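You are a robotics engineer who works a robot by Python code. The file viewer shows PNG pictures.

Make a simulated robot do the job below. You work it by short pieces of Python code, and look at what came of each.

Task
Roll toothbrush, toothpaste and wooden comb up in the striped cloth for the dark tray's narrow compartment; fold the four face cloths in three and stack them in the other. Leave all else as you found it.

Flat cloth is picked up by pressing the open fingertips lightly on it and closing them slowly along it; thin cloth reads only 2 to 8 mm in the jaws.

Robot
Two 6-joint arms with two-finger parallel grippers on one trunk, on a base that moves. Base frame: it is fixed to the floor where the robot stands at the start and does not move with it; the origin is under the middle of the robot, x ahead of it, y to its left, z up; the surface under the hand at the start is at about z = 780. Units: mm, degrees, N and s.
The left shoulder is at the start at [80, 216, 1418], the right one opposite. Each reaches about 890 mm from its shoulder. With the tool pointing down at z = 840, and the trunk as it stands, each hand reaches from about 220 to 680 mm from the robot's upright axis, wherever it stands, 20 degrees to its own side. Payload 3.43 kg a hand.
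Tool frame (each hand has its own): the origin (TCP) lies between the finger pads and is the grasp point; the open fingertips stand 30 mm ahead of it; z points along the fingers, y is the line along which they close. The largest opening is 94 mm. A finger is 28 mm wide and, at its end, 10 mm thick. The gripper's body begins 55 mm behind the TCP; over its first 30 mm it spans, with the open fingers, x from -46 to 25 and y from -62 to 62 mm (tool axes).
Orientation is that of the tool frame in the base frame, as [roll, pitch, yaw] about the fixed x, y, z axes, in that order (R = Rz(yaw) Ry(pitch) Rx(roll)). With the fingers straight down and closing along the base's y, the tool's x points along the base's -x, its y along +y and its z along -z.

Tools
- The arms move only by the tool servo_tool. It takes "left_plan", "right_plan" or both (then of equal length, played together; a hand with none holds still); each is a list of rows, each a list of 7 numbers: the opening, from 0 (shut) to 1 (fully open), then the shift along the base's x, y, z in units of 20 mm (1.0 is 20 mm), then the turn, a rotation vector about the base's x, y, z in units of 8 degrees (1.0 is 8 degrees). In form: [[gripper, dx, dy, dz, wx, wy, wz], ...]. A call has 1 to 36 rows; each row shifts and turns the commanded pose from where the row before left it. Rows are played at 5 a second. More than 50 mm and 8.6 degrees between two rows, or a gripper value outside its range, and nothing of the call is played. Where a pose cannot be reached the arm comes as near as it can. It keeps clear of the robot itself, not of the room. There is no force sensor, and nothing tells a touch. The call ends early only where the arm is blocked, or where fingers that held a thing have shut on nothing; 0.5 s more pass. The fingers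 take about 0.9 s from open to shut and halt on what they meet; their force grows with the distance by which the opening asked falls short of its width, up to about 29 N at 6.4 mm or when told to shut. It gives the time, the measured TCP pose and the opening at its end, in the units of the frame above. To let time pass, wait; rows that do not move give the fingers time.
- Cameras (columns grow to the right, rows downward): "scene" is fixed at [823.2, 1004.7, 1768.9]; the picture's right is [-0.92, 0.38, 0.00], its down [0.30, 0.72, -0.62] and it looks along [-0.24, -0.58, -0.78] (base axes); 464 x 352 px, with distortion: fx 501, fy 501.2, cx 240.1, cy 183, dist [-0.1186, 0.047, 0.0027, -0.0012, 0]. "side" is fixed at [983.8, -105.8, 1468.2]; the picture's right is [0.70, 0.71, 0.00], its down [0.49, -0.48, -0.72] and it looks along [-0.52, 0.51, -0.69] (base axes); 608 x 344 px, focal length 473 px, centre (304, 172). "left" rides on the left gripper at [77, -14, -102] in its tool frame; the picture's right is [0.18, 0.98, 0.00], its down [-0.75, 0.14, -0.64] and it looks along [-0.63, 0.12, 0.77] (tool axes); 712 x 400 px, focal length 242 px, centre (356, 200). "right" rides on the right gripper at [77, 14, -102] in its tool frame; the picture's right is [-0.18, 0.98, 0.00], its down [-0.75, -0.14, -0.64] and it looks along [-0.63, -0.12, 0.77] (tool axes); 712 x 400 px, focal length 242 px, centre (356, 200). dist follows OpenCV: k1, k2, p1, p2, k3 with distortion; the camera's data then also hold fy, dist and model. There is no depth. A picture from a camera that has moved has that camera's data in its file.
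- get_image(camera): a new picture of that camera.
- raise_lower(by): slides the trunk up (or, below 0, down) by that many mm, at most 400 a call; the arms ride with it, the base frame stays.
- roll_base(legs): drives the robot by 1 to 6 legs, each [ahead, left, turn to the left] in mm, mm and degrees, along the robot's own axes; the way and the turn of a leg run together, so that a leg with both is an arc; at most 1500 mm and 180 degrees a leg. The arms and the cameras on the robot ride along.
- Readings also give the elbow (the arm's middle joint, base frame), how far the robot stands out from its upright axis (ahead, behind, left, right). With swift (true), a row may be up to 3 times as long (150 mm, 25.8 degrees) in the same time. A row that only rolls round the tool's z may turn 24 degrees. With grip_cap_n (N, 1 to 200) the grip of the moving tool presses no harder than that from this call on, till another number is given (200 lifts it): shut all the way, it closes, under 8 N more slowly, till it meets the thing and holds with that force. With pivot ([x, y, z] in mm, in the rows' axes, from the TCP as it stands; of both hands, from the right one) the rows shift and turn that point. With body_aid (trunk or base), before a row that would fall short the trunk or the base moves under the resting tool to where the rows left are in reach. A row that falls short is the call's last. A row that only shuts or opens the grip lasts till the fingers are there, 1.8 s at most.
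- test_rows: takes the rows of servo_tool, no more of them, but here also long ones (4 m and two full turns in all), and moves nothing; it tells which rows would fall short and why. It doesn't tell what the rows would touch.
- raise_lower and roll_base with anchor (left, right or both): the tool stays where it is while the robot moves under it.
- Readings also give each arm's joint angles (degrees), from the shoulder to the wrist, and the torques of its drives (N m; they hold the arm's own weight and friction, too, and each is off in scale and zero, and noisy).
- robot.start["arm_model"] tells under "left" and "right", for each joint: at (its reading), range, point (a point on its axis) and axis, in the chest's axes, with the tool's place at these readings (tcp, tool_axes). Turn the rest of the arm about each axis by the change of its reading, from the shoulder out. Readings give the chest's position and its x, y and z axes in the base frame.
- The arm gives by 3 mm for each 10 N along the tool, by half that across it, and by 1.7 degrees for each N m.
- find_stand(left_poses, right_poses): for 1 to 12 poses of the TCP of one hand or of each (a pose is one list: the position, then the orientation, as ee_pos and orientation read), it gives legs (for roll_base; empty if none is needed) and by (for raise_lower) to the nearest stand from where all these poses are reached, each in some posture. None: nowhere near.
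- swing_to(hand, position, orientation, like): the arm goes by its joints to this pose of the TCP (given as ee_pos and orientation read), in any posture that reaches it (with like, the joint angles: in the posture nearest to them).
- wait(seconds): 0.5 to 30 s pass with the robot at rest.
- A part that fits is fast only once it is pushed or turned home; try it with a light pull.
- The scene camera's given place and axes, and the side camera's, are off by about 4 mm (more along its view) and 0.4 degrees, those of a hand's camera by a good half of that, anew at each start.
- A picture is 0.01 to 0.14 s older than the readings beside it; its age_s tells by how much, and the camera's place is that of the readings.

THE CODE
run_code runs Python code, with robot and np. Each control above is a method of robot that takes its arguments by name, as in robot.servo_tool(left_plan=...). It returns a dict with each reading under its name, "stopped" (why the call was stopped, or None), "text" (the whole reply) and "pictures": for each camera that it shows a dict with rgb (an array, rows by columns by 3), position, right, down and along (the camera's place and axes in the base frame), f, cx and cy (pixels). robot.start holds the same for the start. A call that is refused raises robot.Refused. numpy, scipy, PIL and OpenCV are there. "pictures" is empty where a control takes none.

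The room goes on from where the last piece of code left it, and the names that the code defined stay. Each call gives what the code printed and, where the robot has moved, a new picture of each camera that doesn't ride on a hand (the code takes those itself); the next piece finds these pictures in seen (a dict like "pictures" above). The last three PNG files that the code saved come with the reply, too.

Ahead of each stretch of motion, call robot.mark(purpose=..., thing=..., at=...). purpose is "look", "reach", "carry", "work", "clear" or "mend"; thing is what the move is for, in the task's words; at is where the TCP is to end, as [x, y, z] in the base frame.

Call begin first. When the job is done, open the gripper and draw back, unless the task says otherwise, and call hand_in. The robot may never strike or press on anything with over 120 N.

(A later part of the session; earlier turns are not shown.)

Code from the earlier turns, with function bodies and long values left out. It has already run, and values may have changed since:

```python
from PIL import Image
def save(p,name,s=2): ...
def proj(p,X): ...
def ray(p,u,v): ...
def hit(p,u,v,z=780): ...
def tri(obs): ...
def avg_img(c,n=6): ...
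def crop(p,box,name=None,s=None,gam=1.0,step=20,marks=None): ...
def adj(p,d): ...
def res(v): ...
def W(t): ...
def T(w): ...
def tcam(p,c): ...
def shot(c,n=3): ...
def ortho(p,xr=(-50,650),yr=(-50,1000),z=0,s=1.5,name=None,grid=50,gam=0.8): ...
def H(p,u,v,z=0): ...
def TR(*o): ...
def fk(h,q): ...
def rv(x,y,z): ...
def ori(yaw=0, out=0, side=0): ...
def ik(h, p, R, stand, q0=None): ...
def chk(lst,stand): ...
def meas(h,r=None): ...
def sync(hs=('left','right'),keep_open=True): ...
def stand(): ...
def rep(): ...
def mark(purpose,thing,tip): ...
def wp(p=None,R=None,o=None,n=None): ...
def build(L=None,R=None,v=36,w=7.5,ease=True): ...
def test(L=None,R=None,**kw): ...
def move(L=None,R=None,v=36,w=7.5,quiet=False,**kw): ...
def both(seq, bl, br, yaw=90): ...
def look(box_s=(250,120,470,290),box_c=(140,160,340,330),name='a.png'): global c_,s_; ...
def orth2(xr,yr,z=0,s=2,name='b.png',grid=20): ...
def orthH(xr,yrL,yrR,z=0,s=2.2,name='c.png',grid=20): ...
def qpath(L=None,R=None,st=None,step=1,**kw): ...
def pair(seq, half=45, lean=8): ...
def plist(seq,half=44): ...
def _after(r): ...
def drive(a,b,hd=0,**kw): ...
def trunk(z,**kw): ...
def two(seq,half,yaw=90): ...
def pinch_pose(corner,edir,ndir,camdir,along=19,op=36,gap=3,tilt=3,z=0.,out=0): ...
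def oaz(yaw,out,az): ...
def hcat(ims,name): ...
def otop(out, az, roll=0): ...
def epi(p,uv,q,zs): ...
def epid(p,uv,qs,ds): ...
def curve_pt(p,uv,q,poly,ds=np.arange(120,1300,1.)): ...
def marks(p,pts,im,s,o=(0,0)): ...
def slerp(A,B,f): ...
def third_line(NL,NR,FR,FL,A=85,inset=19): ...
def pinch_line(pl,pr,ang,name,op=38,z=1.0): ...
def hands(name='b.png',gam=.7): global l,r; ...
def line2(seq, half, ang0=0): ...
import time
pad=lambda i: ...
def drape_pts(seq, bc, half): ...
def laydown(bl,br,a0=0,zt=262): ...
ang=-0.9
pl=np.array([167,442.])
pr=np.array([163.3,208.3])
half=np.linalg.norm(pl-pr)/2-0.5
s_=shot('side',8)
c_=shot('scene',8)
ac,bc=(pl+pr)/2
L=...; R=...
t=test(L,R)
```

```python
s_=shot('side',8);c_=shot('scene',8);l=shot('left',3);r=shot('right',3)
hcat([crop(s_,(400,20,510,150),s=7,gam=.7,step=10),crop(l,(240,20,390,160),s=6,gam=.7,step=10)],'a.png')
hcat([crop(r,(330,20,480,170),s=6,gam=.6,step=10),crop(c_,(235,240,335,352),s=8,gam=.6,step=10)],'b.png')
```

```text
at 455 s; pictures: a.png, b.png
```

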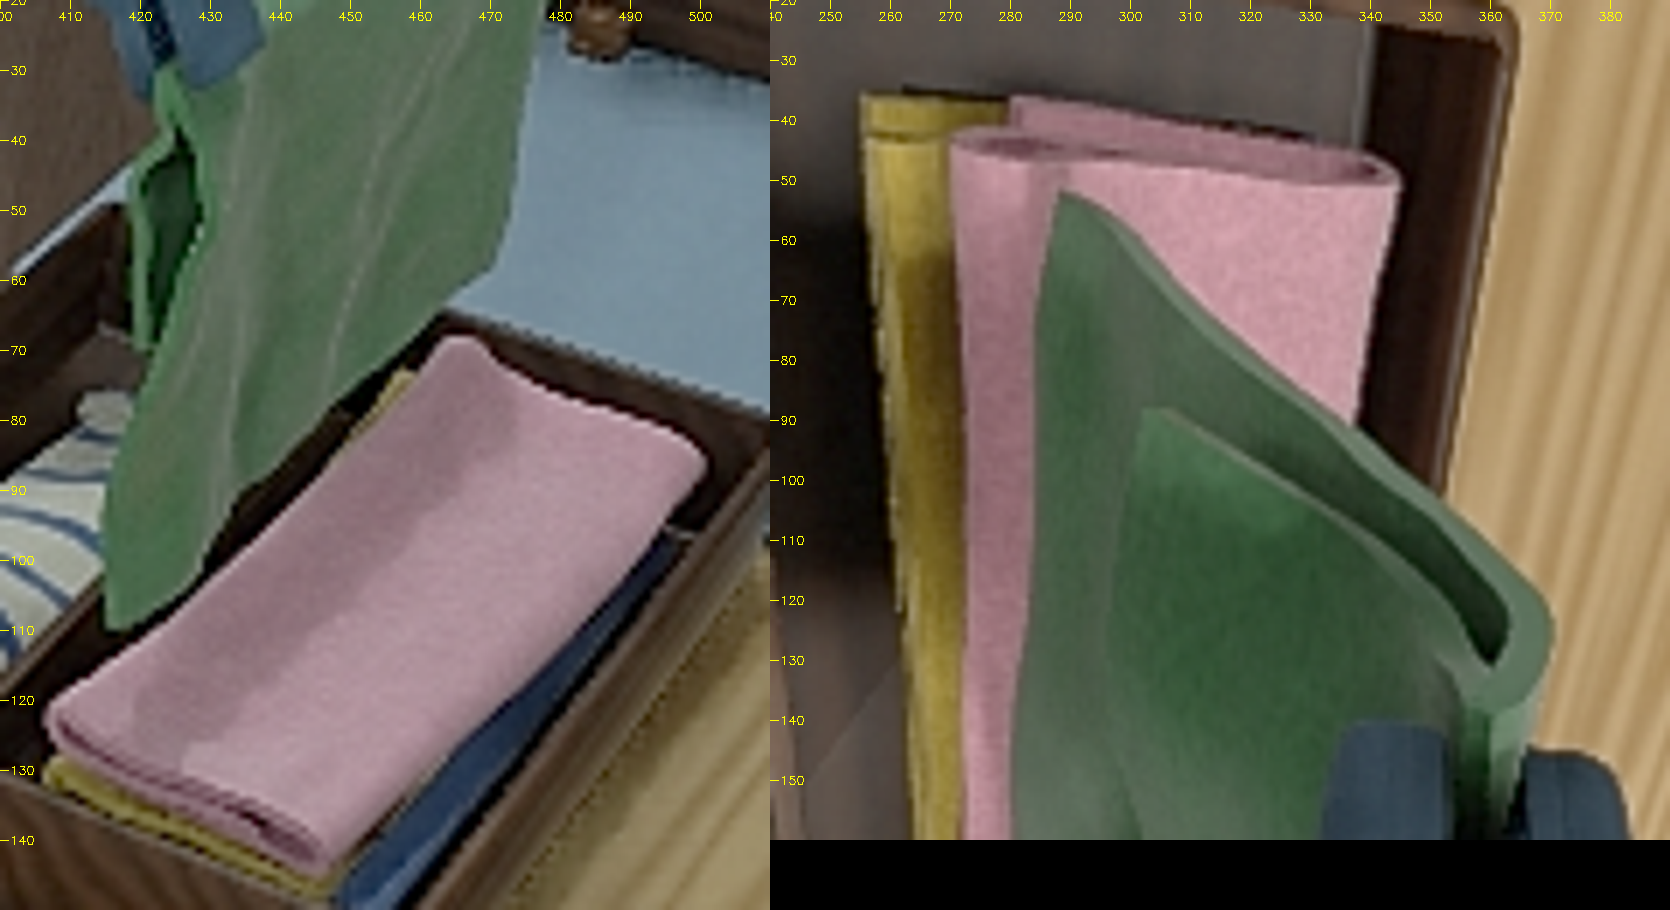

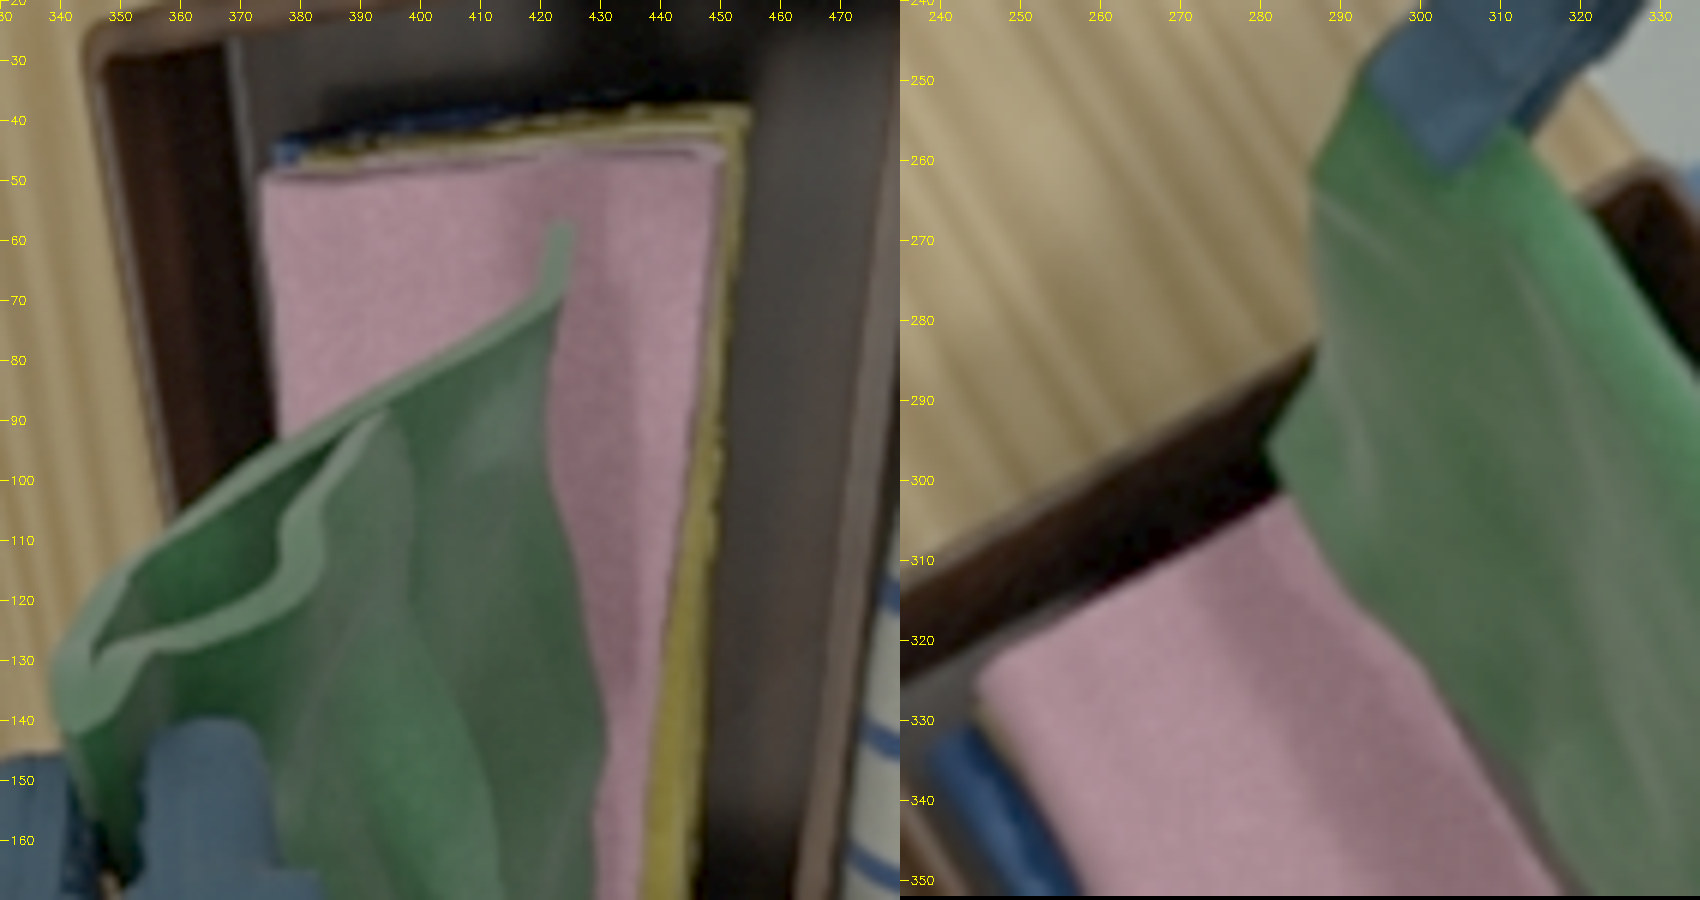

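```python
print('R corner',TR((s_,415.3,109.8),(r,423.5,57.5)),TR((s_,415.3,109.8),(c_,280.5,295.5)))
print('L corner',TR((s_,470.5,58),(l,288.5,52)))
print('R flap',TR((s_,420.5,70.5),(r,393,89)))
print('pink NR top',TR((s_,409,120),(r,447,47)),'pink FR',TR((s_,446,141.5),(r,374,50)))
print('pink NL top',TR((s_,465,68),(l,277,46.5)),'pink FL',TR((s_,499,83.5),(l,343,51)))
print('yellow NL',TR((s_,457,73),(l,257,43.5)))
```

```text
R corner (array([171.9, 577.7, 101.6]), array([2.4, 2.4])) (array([172.8, 575.2, 100.9]), array([2.3, 2.3]))
L corner (array([176.7, 853.2,  96.7]), array([2.8, 2.8]))
R flap (array([165. , 578.1, 193.6]), array([1.3, 1.3]))
pink NR top (array([160.1, 578.3,  68. ]), array([0., 0.])) pink FR (array([252. , 574.8,  56.8]), array([1.8, 1.8]))
pink NL top (array([172.2, 851.3,  68.3]), array([1.2, 1.2])) pink FL (array([261.5, 851.7,  57.4]), array([1.3, 1.3]))
yellow NL (array([156.2, 848.9,  49.3]), array([1.6, 1.6]))
at 455 s; pictures: none, as the robot has not moved
```

```python
hcat([crop(l,(240,30,340,245),s=5,gam=.7,step=10),crop(r,(380,30,480,245),s=5,gam=.6,step=10)],'b.png')
polyL=[(288.5,52),(285,70),(283.5,100),(282,130),(280,155),(280.5,185),(285,210),(287,225)]
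polyR=[(423.5,57),(423.5,70),(421,95),(425,110),(431,137),(429,160),(429,185),(427,210),(422,235)]
for uv in ((421,108),(428,102),(434,91),(440,86.5),(447,79),(453,73),(460,67),(466,61)):
    print(uv,curve_pt(s_,uv,l,polyL),curve_pt(s_,uv,r,polyR))
pR=[(450,47),(446,90),(441,125),(437,160),(434,200),(432,222)]
for uv in ((415,115.5),(424,109),(437,97),(446,87),(455,77.5)):
    print('pink',uv,curve_pt(s_,uv,r,pR))
```

```text
(421, 108) (array([173.2, 599.7,  93.1]), np.float64(0.1)) (array([175.4, 593.5,  97.6]), np.float64(0.2))
(428, 102) (array([170.7, 643. ,  83.1]), np.float64(0.2)) (array([176.9, 624.9,  95.9]), np.float64(0.1))
(434, 91) (array([165.5, 681.8,  89. ]), np.float64(0.1)) (array([167.7, 675.4,  93.3]), np.float64(0.1))
(440, 86.5) (array([166.9, 712.2,  85.4]), np.float64(0.2)) (array([170. , 702.5,  91.8]), np.float64(0.2))
(447, 79) (array([167.8, 747.3,  87.9]), np.float64(0.2)) (array([169.6, 741.6,  91.5]), np.float64(0.2))
(453, 73) (array([169.3, 776.9,  89.9]), np.float64(0.2)) (array([170.5, 772.7,  92.4]), np.float64(0.2))
(460, 67) (array([171.5, 813.2,  89.4]), np.float64(0.2)) (array([173.2, 807.3,  92.8]), np.float64(0.1))
(466, 61) (array([173.6, 842.9,  92.5]), np.float64(0.1)) (array([175.9, 834.4,  97.3]), np.float64(0.1))
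pink (415, 115.5) (array([159.7, 609.9,  61. ]), np.float64(0.1))
pink (424, 109) (array([163.5, 648. ,  58. ]), np.float64(0.2))
pink (437, 97) (array([167.3, 707.3,  59.3]), np.float64(0.3))
pink (446, 87) (array([168.2, 753.4,  62.8]), np.float64(0.1))
pink (455, 77.5) (array([169.5, 801.6,  65.1]), np.float64(0.1))
at 455 s; pictures: b.png
```

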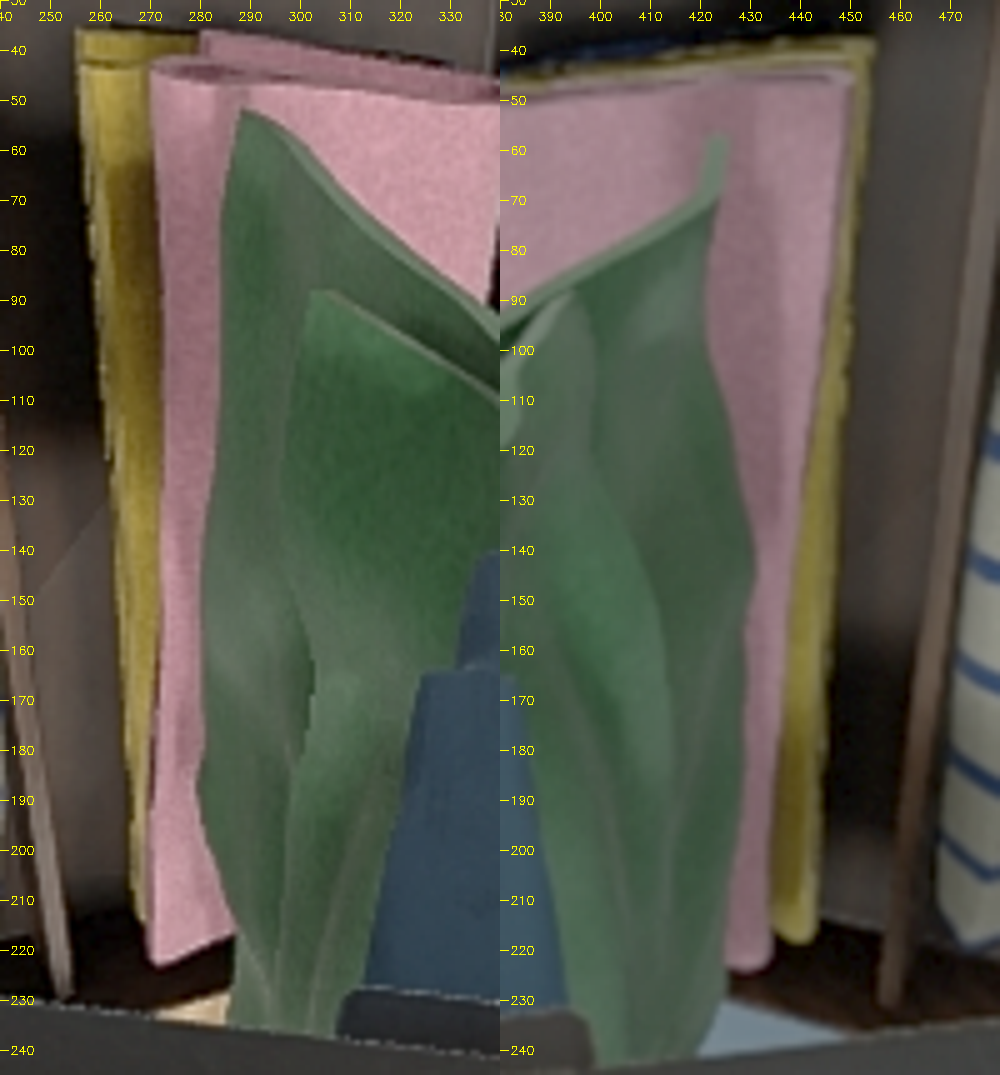

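```python
L,R=drape_pts([(147,244,29,0,3,1.5,2),(152,235,27,0,2,1.5,2),(168,233.5,24,0,3,1.5,2),(187,227,20,0,3,1.5,2),(211,205,15,0,3,1.5,2),(237,177,10,0,3,1.5,2)],713.5,half)
t=test(L,R); qpath(L,R)
```

```text
rows 17
every row is in reach
left maxerr 2.6 at 11 qmin [   1   -4  108    0 -115  -91] qmax [   1   15  143    1 -109  -91]
right maxerr 0.0 at 3 qmin [ -39    6   99  -20 -115  -66] qmax [ -26   21  131   -5 -111  -61]
at 455 s; pictures: scene, side
```

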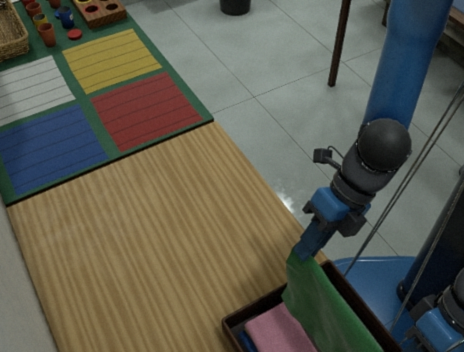

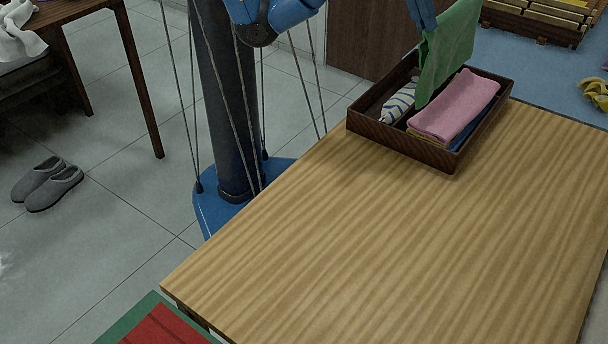

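```python
import linecache
hits=[]
for k,v in list(linecache.cache.items()):
    try:
        txt=''.join(v[2])
    except Exception: continue
    if 'drape_pts(' in txt and ('(240,167' in txt or '(266,119' in txt) and 'hits' not in txt: hits.append((k,txt))
for k,txt in hits[-4:]: print(k); print(txt[:900])
```

```text
code140
L,R=drape_pts([(146,238,28,0,2,0,0),(150,231,27,0,3,0,0),(167,229,27,0,2,0,0),(187,220,27,0,2,0,0),(211,198,27,0,2,0,0),(240,167,28,0,2,0,0)],713,half)
t=test(L,R); assert 'every row' in t
mark('work','pink face cloth',(240,713,167))
move(L,R); time.sleep(1.5)
l=shot('left',3);r=shot('right',3)
hcat([crop(l,(110,30,400,240),s=3,gam=.55),crop(r,(320,30,610,240),s=3,gam=.45)],'b.png')
orthH((120,300),(700,890),(540,730),z=48,s=4,name='c.png')
code141
L,R=drape_pts([(260,141,29,0,2,0,3),(266,119,30,0,3,0,4),(249,117,30,0,2,0,6),(225,109,30,0,2,0,7),(201,91,30,0,2,0,9),(180,64,30,0,3,0,10)],713.5,half-0.3)
t=test(L,R); assert 'every row' in t
mark('work','pink face cloth',(180,713,64))
move(L,R); time.sleep(1.5)
look((380,0,540,180),(200,200,400,352)); l=shot('left',3);r=shot('right',3)
hcat([crop(l,(300,80,480,190),s=5,gam=.55),crop(r,(225,80,405,190),s=5,gam=.45)],'b.png')
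at 455 s; pictures: none, as the robot has not moved
```

```python
L,R=drape_pts([(146,245,29,0,2,1.5,2),(151,235.5,27,0,3,1.5,2),(167,234,27,0,2,1.5,2),(187,226,27,0,2,1.5,2),(211,204,27,0,2,1.5,2),(236,177,28,0,2,1.5,2)],713.5,half)
t=test(L,R); qpath(L,R); assert 'every row' in t
mark('work','green face cloth',(236,713,177))
move(L,R); time.sleep(1.5)
l=shot('left',3);r=shot('right',3)
hcat([crop(l,(110,30,400,240),s=3,gam=.55),crop(r,(320,30,610,240),s=3,gam=.45)],'b.png')
orthH((120,300),(700,890),(540,730),z=64,s=4,name='c.png')
look((380,0,540,180),(200,200,400,352))
```

```text
rows 13
every row is in reach
left maxerr 0.0 at 2 qmin [   1   -4  119    0 -110  -91] qmax [  1   3 143   1 -95 -91]
right maxerr 0.0 at 2 qmin [ -39    5  110  -20 -112  -64] qmax [-31  11 131 -14 -96 -61]
left tip [238.2 830.7 178.1] d [ 0.2  0.9 -0.4] drot [ 0.2  0.1 -0.2] open 6.2 q [  1   3 119   0 -95 -91]
right tip [234.3 596.9 175.3] d [ 0.3 -0.2 -0.2] drot [0.3 0.1 0.2] open 5.9 q [-31  11 110 -14 -95 -64]
t 458.6 stopped None stand [-2.9730e+02  6.0910e+02  2.0000e-01  1.3851e+03]
at 459 s; pictures: scene, side, b.png, c.png, a.png
```

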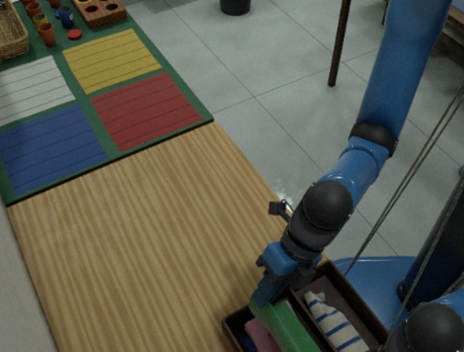

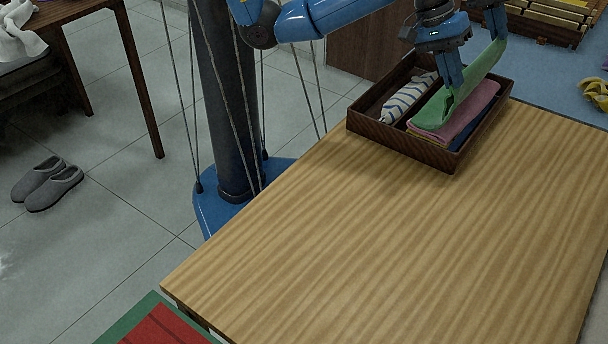

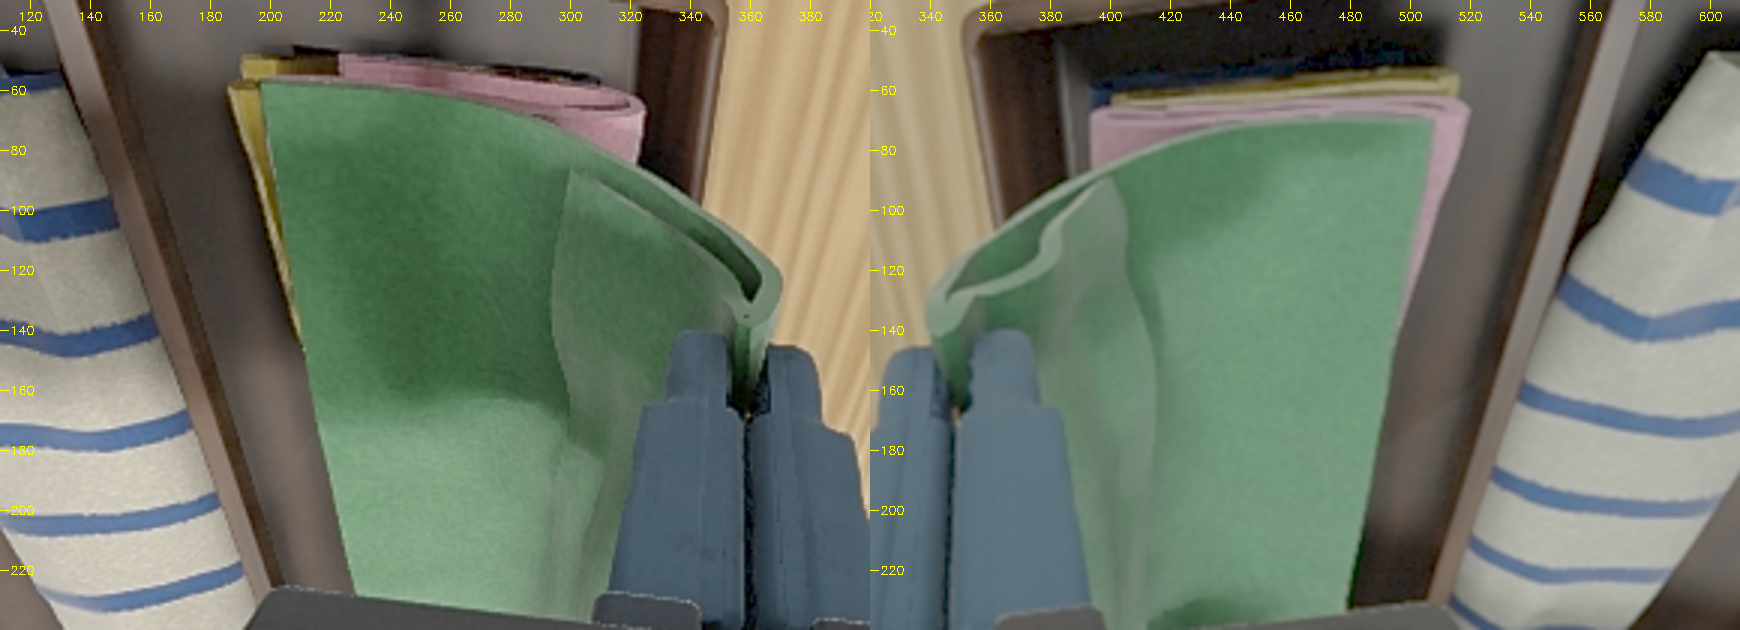

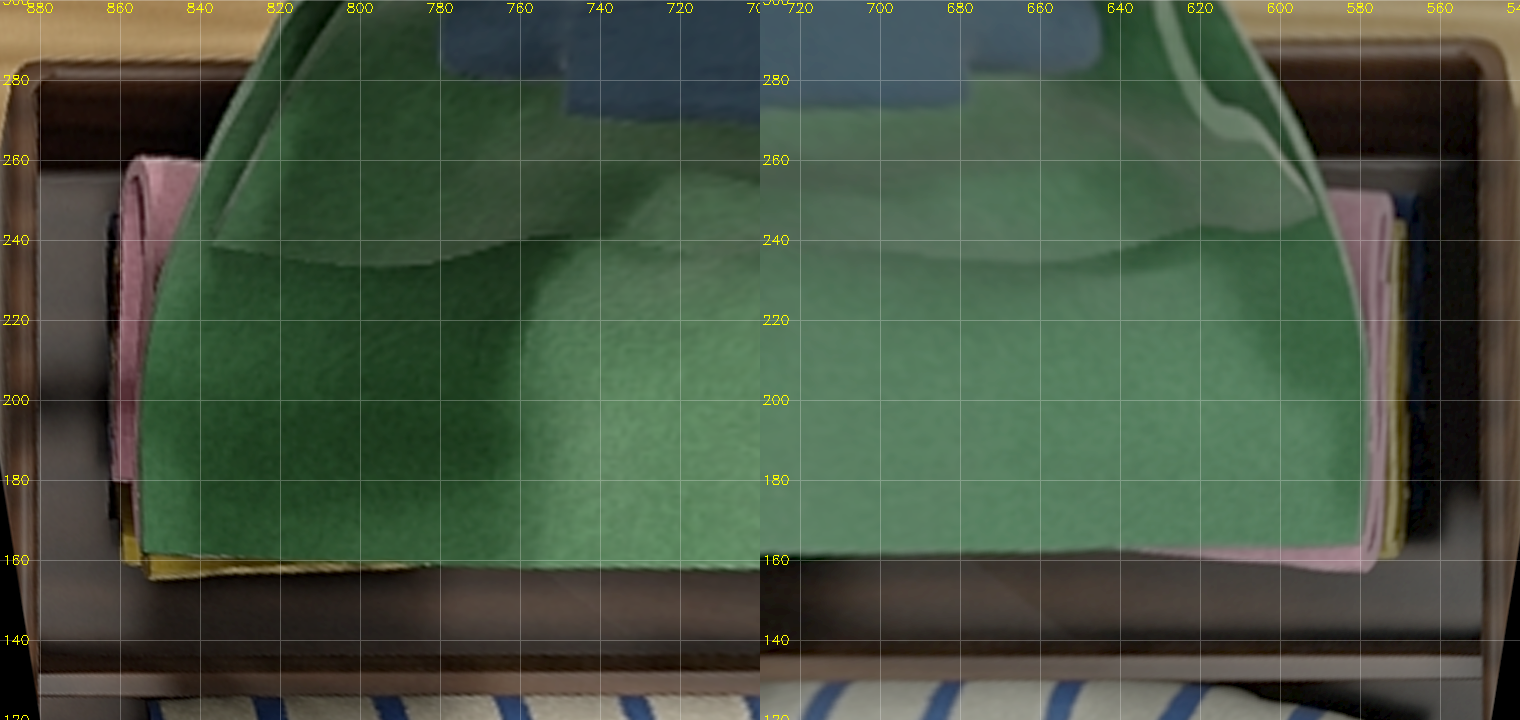

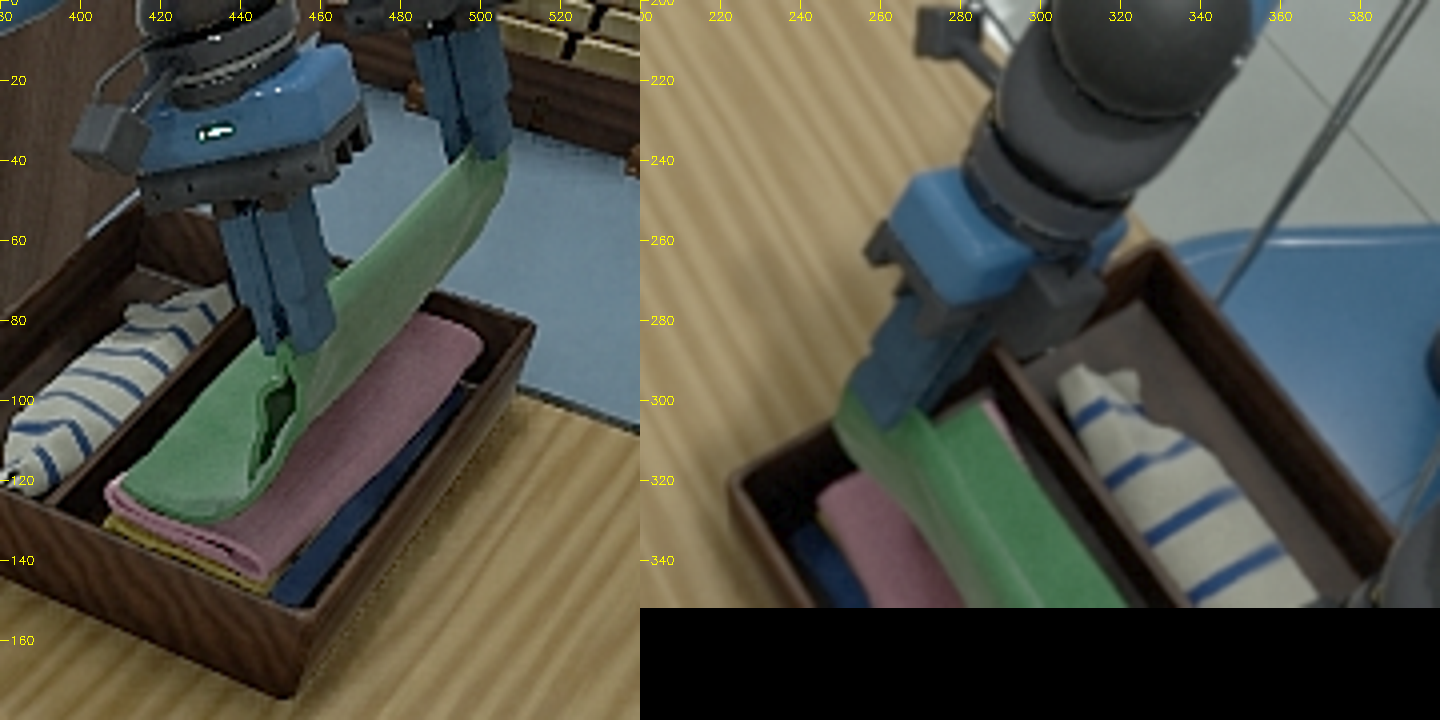

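```python
L,R=drape_pts([(253,152,29,0,2,1,2),(257,134,30,0,3,0.5,2),(241,133,30,0,2,0,2),(219,125,30,0,2,0,2),(196,107,30,0,2,0,2),(176,82,30,0,3,0,2)],713.5,half-0.3)
t=test(L,R); qpath(L,R); assert 'every row' in t
mark('work','green face cloth',(176,713,82))
move(L,R); time.sleep(1.5)
look((380,0,540,180),(200,200,400,352)); l=shot('left',3);r=shot('right',3)
hcat([crop(l,(300,80,480,190),s=5,gam=.55),crop(r,(225,80,405,190),s=5,gam=.45)],'b.png')
```

```text
rows 14
every row is in reach
left maxerr 0.0 at 3 qmin [  1 -12 111   0 -91 -91] qmax [  1   4 117   1 -74 -91]
right maxerr 0.0 at 5 qmin [-37  -2 102 -18 -92 -63] qmax [-30  11 108 -14 -80 -54]
left tip [177.5 829.9  81.7] d [-0.5  0.4 -0.3] drot [ 0.1 -0.  -0.1] open 6.2 q [  1 -12 116   1 -74 -91]
right tip [174.  597.6  81.9] d [ 0.   0.1 -0.1] drot [ 0.2 -0.1  0.2] open 5.9 q [-37  -2 107 -17 -80 -54]
t 462.3 stopped None stand [-2.9730e+02  6.0910e+02  2.0000e-01  1.3851e+03]
at 462 s; pictures: scene, side, a.png, b.png
```

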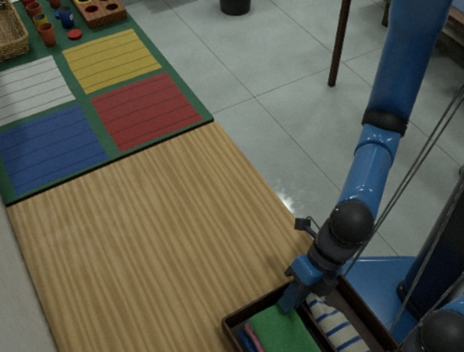

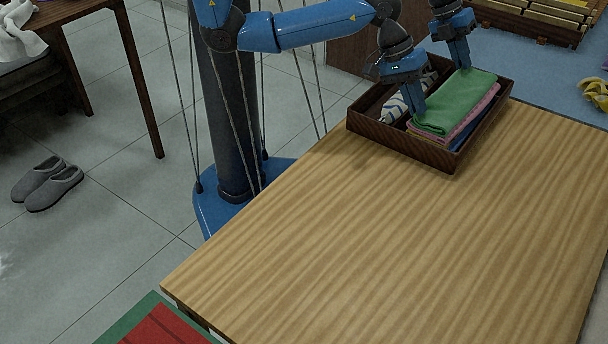

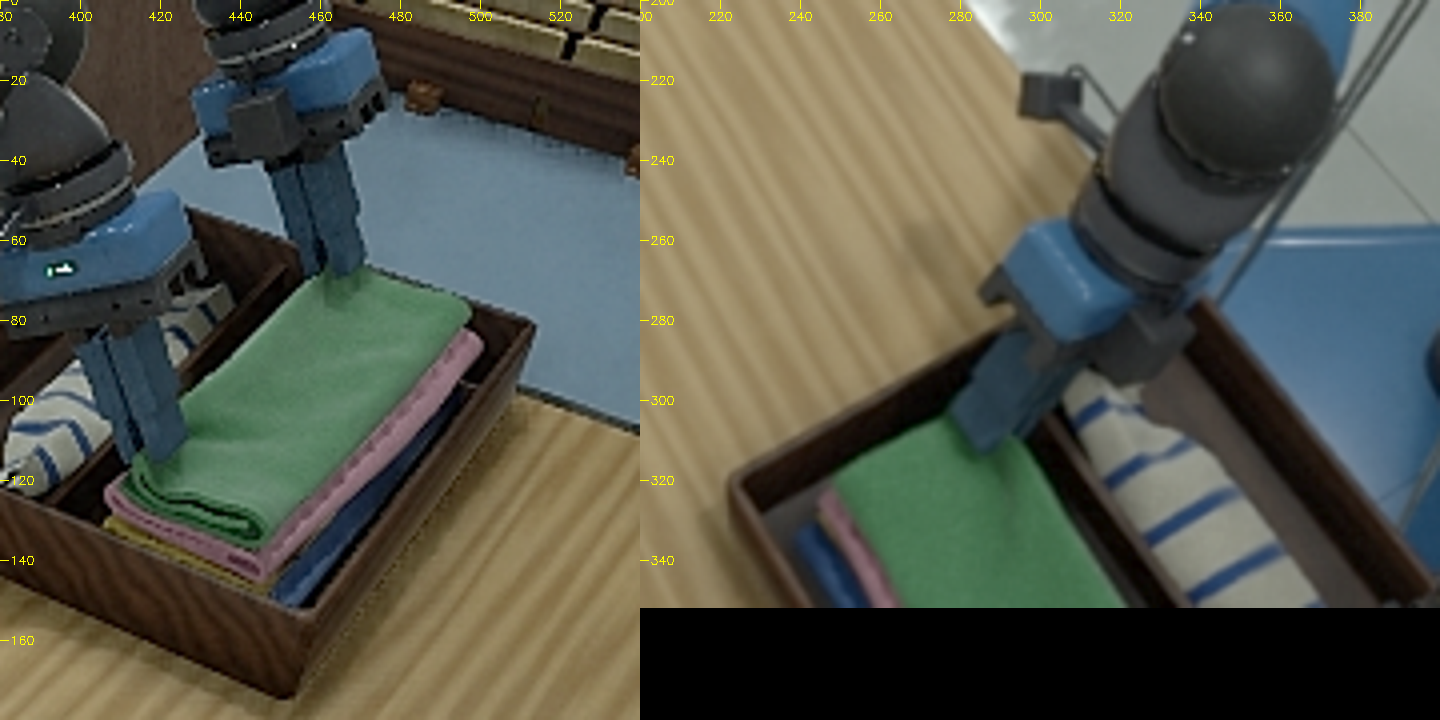

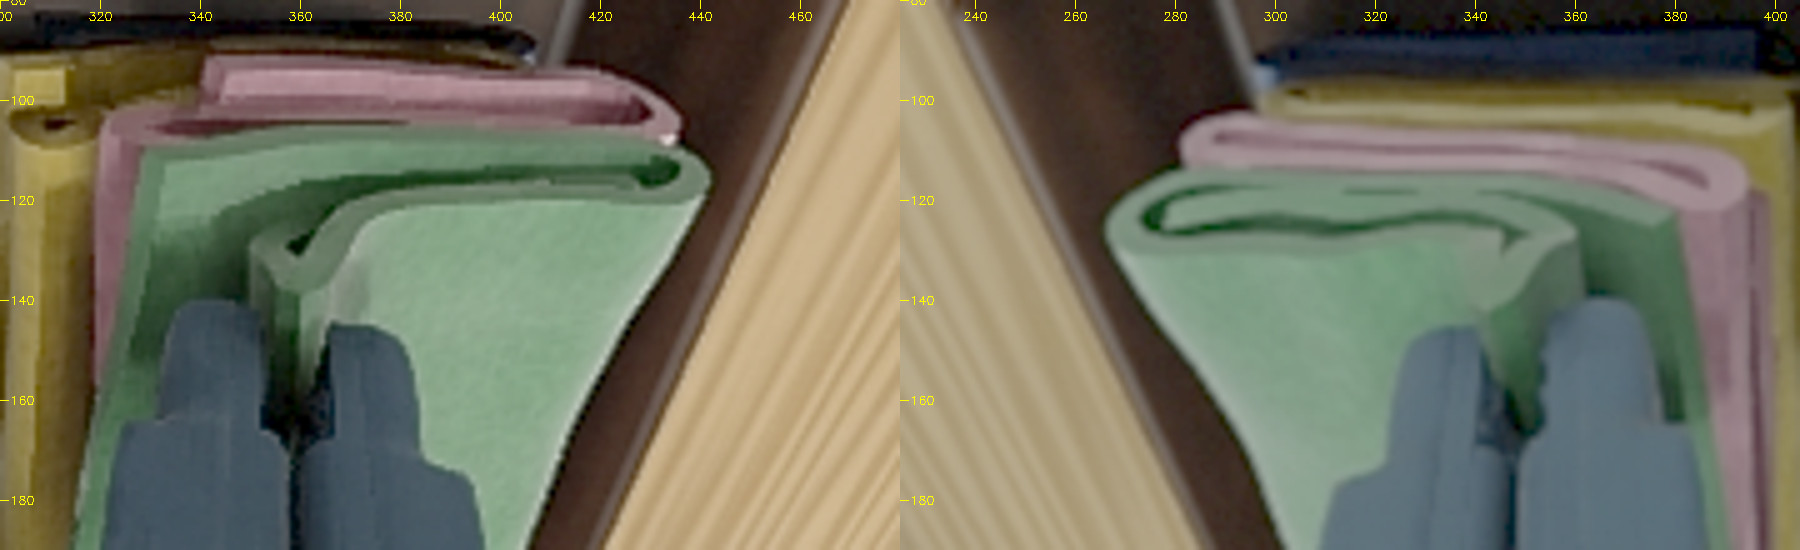

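```python
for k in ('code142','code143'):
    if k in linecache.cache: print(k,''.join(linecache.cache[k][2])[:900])
hcat([crop(s_,(400,95,470,150),s=14,gam=.7,step=10)],'a.png')
print(H(s_,447,131,70),H(s_,497,77,70))
```

```text
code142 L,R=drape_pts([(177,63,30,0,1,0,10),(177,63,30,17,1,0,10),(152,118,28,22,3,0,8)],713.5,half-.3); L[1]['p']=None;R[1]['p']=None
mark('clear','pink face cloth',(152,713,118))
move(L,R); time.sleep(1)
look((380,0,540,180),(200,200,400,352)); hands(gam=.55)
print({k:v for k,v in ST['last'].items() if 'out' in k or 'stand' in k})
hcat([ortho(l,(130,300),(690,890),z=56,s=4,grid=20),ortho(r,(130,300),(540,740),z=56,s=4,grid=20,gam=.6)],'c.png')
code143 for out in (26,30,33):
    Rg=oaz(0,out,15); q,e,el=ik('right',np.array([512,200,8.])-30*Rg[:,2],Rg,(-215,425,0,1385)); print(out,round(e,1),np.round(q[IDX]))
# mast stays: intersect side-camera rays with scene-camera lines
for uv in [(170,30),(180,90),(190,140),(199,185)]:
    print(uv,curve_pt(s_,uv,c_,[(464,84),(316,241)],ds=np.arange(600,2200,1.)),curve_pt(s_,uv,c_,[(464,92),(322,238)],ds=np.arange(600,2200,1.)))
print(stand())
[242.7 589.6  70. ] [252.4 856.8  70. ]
at 462 s; pictures: a.png
```

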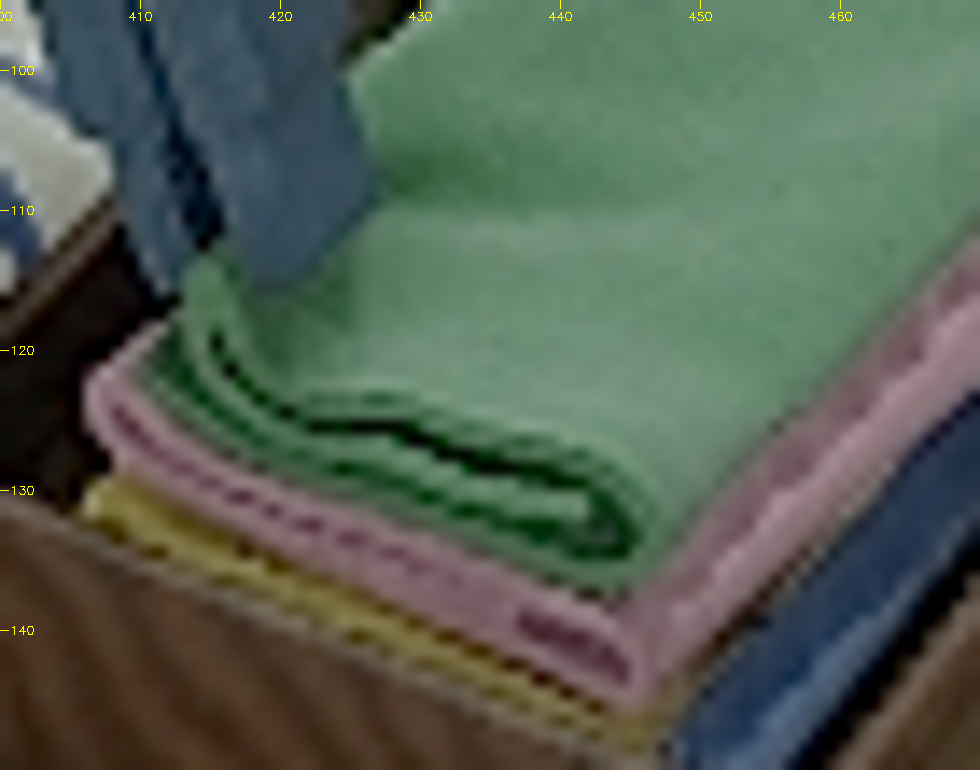

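```python
L,R=drape_pts([(175,80.5,30,0,1,0,2),(175,80.5,30,17,1,0,2),(150,136,28,22,3,0,2),(150,225,28,60,4,0,0)],713.5,half-.3); L[1]['p']=None;R[1]['p']=None
t=test(L,R); qpath(L,R); assert 'every row' in t
mark('clear','green face cloth',(150,713,225))
move(L,R); time.sleep(2)
look((340,20,540,180),(200,200,420,352)); hands(gam=.55)
hcat([ortho(l,(20,300),(690,900),z=66,s=3.5,grid=20),ortho(r,(20,300),(530,740),z=66,s=3.5,grid=20,gam=.6)],'c.png')
```

```text
rows 9
every row is in reach
left maxerr 0.0 at 0 qmin [   1  -13  116    0 -106  -91] qmax [  1  -5 139   1 -74 -91]
right maxerr 0.0 at 6 qmin [ -38   -3  106  -18 -109  -61] qmax [-37   5 127 -17 -80 -54]
left tip [150.  830.2 224.6] d [-0.   0.6 -0.4] drot [ 0.5 -0.  -0.1] open 60.1 q [   1   -6  139    0 -106  -91]
right tip [150.6 597.7 224.9] d [ 0.6  0.2 -0.1] drot [-0.1  0.1  0.3] open 59.7 q [ -38    5  127  -18 -109  -61]
t 465.0 stopped None stand [-2.969e+02  6.092e+02  2.000e-01  1.385e+03]
at 465 s; pictures: scene, side, a.png, b.png, c.png
```

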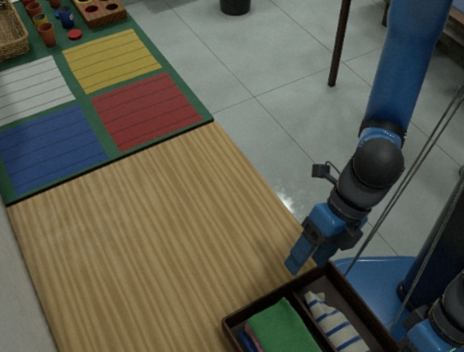

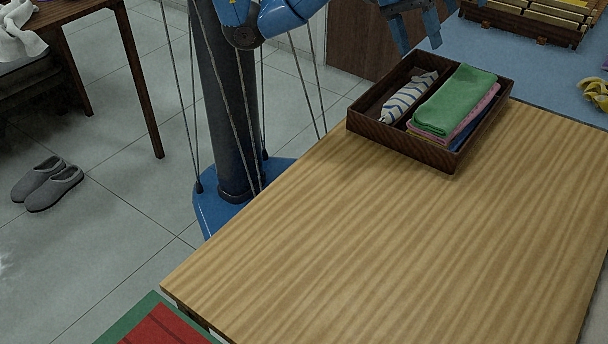

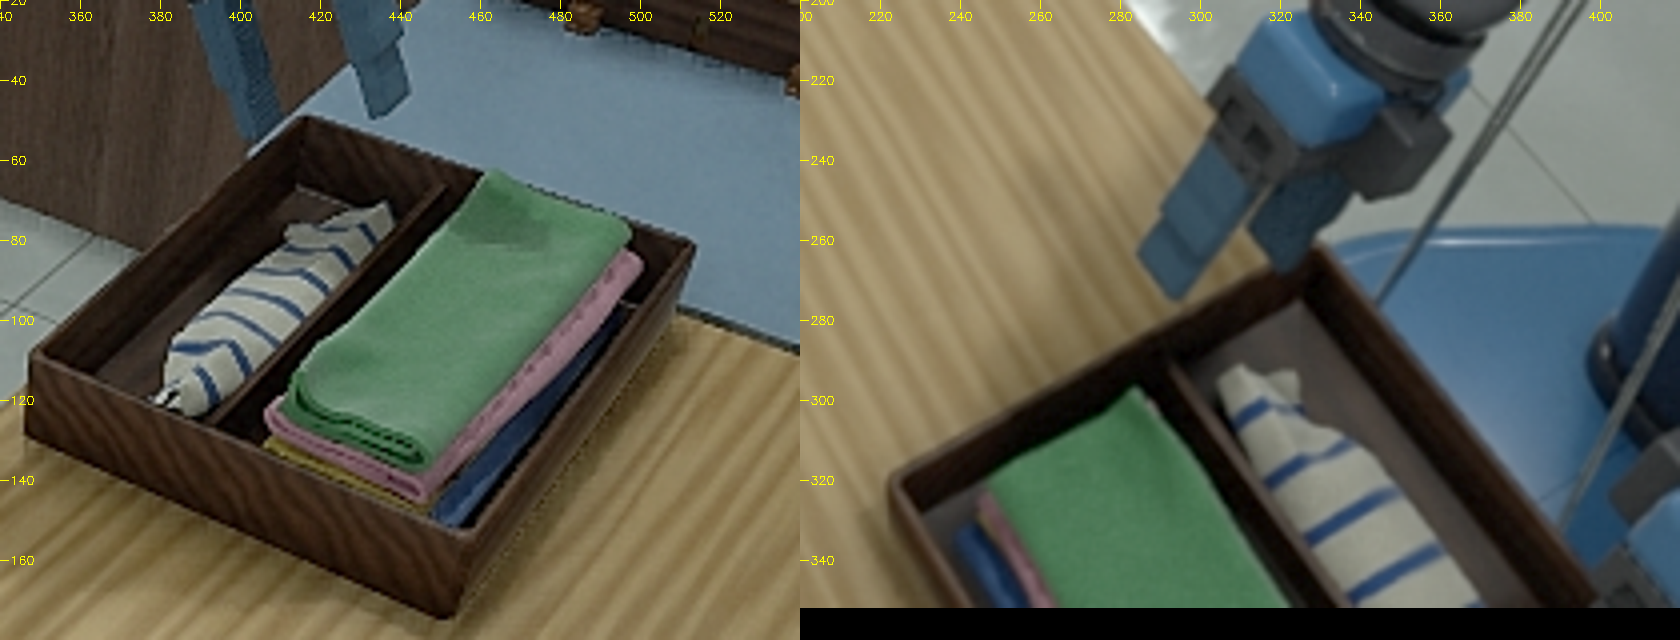

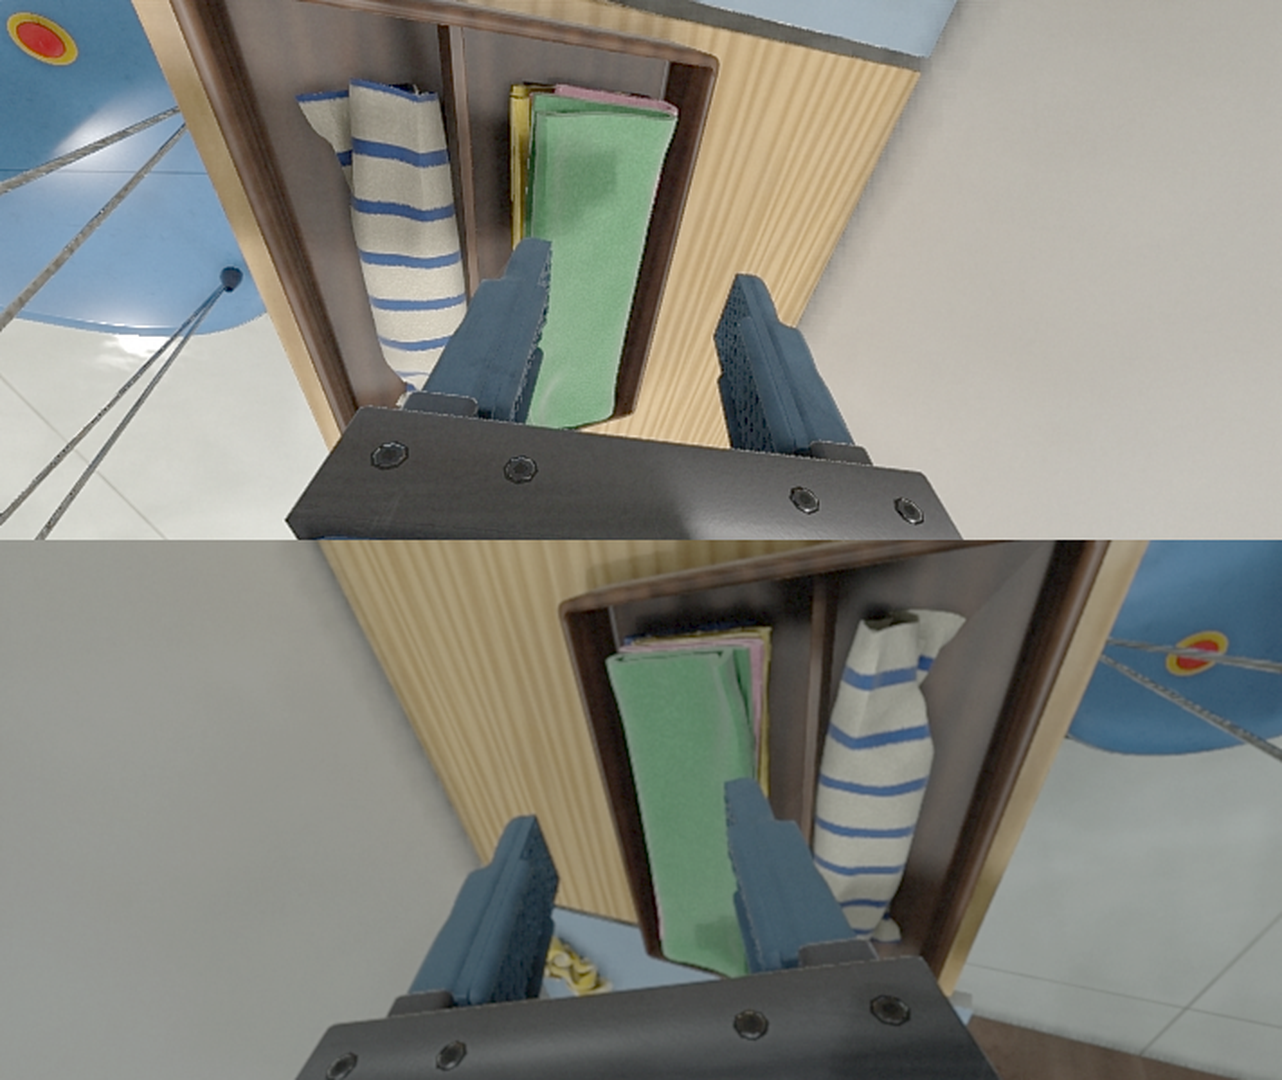

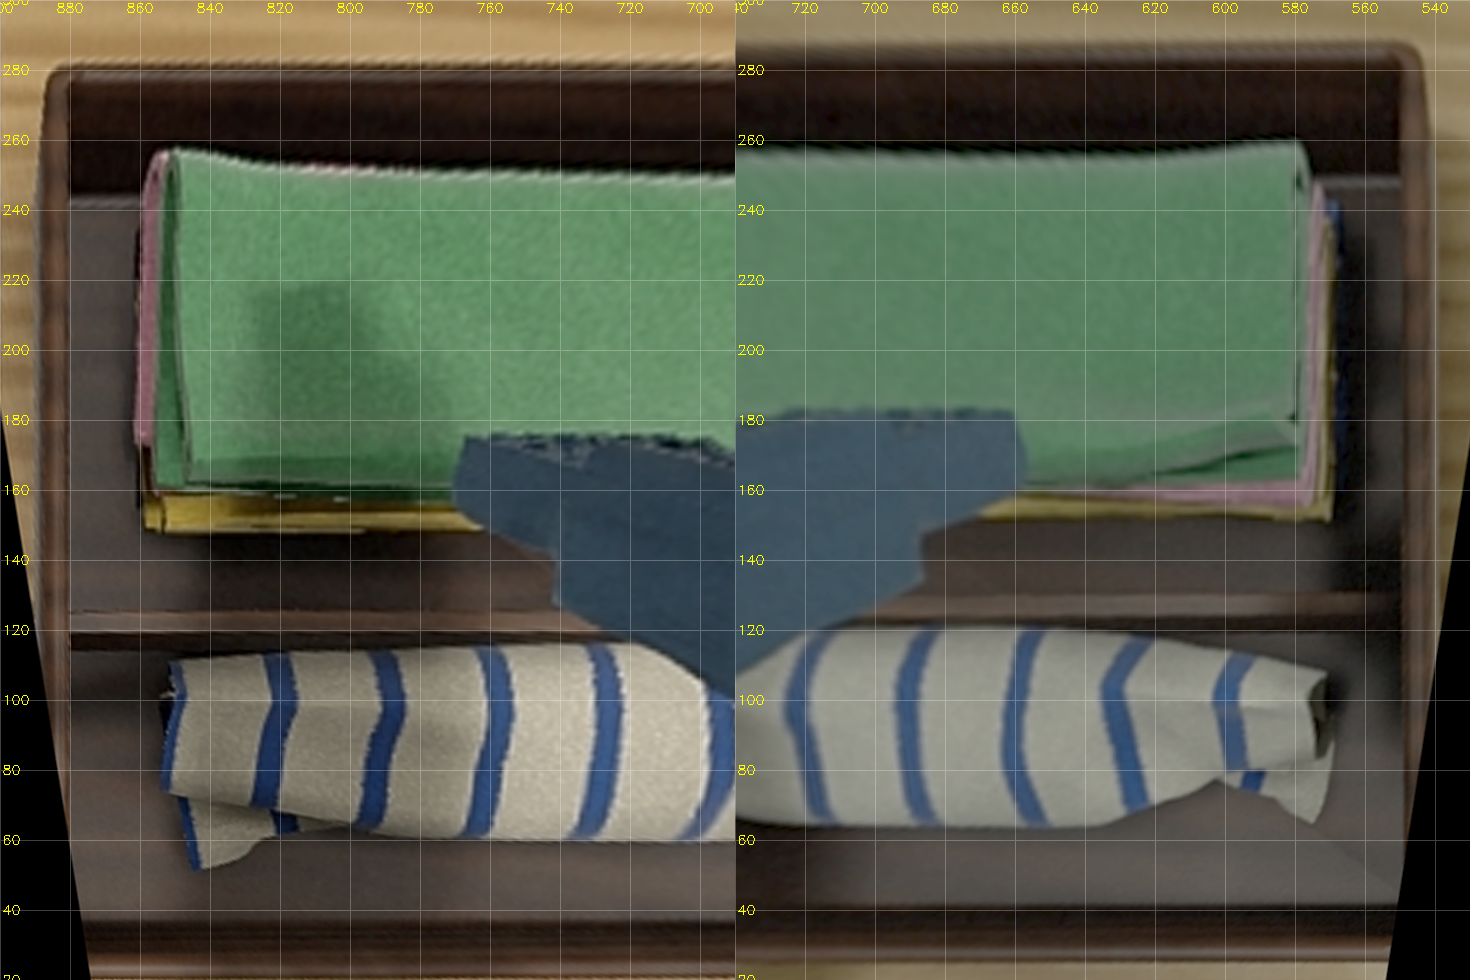

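```python
time.sleep(3)
s_=shot('side',8);c_=shot('scene',8);l=shot('left',4);r=shot('right',4)
hcat([crop(s_,(400,95,470,155),s=13,gam=.7,step=10),crop(r,(330,35,440,110),s=9,gam=.55,step=10)],'a.png')
p0=robot.start['pictures']
top=np.hstack([np.pad(p0['side']['rgb'],((0,8),(0,0),(0,0))),p0['scene']['rgb']])
bot=np.hstack([np.pad(s_['rgb'],((0,8),(0,0),(0,0))),c_['rgb']]).astype(np.uint8)
Image.fromarray(np.vstack([top,bot]).astype(np.uint8)).resize((1822,1197),Image.LANCZOS).save('b.png')
print(TR((s_,414,113),(r,403,62)))
```

```text
(array([168.3, 574.6,  92.1]), array([1.2, 1.2]))
at 465 s; pictures: a.png, b.png
```

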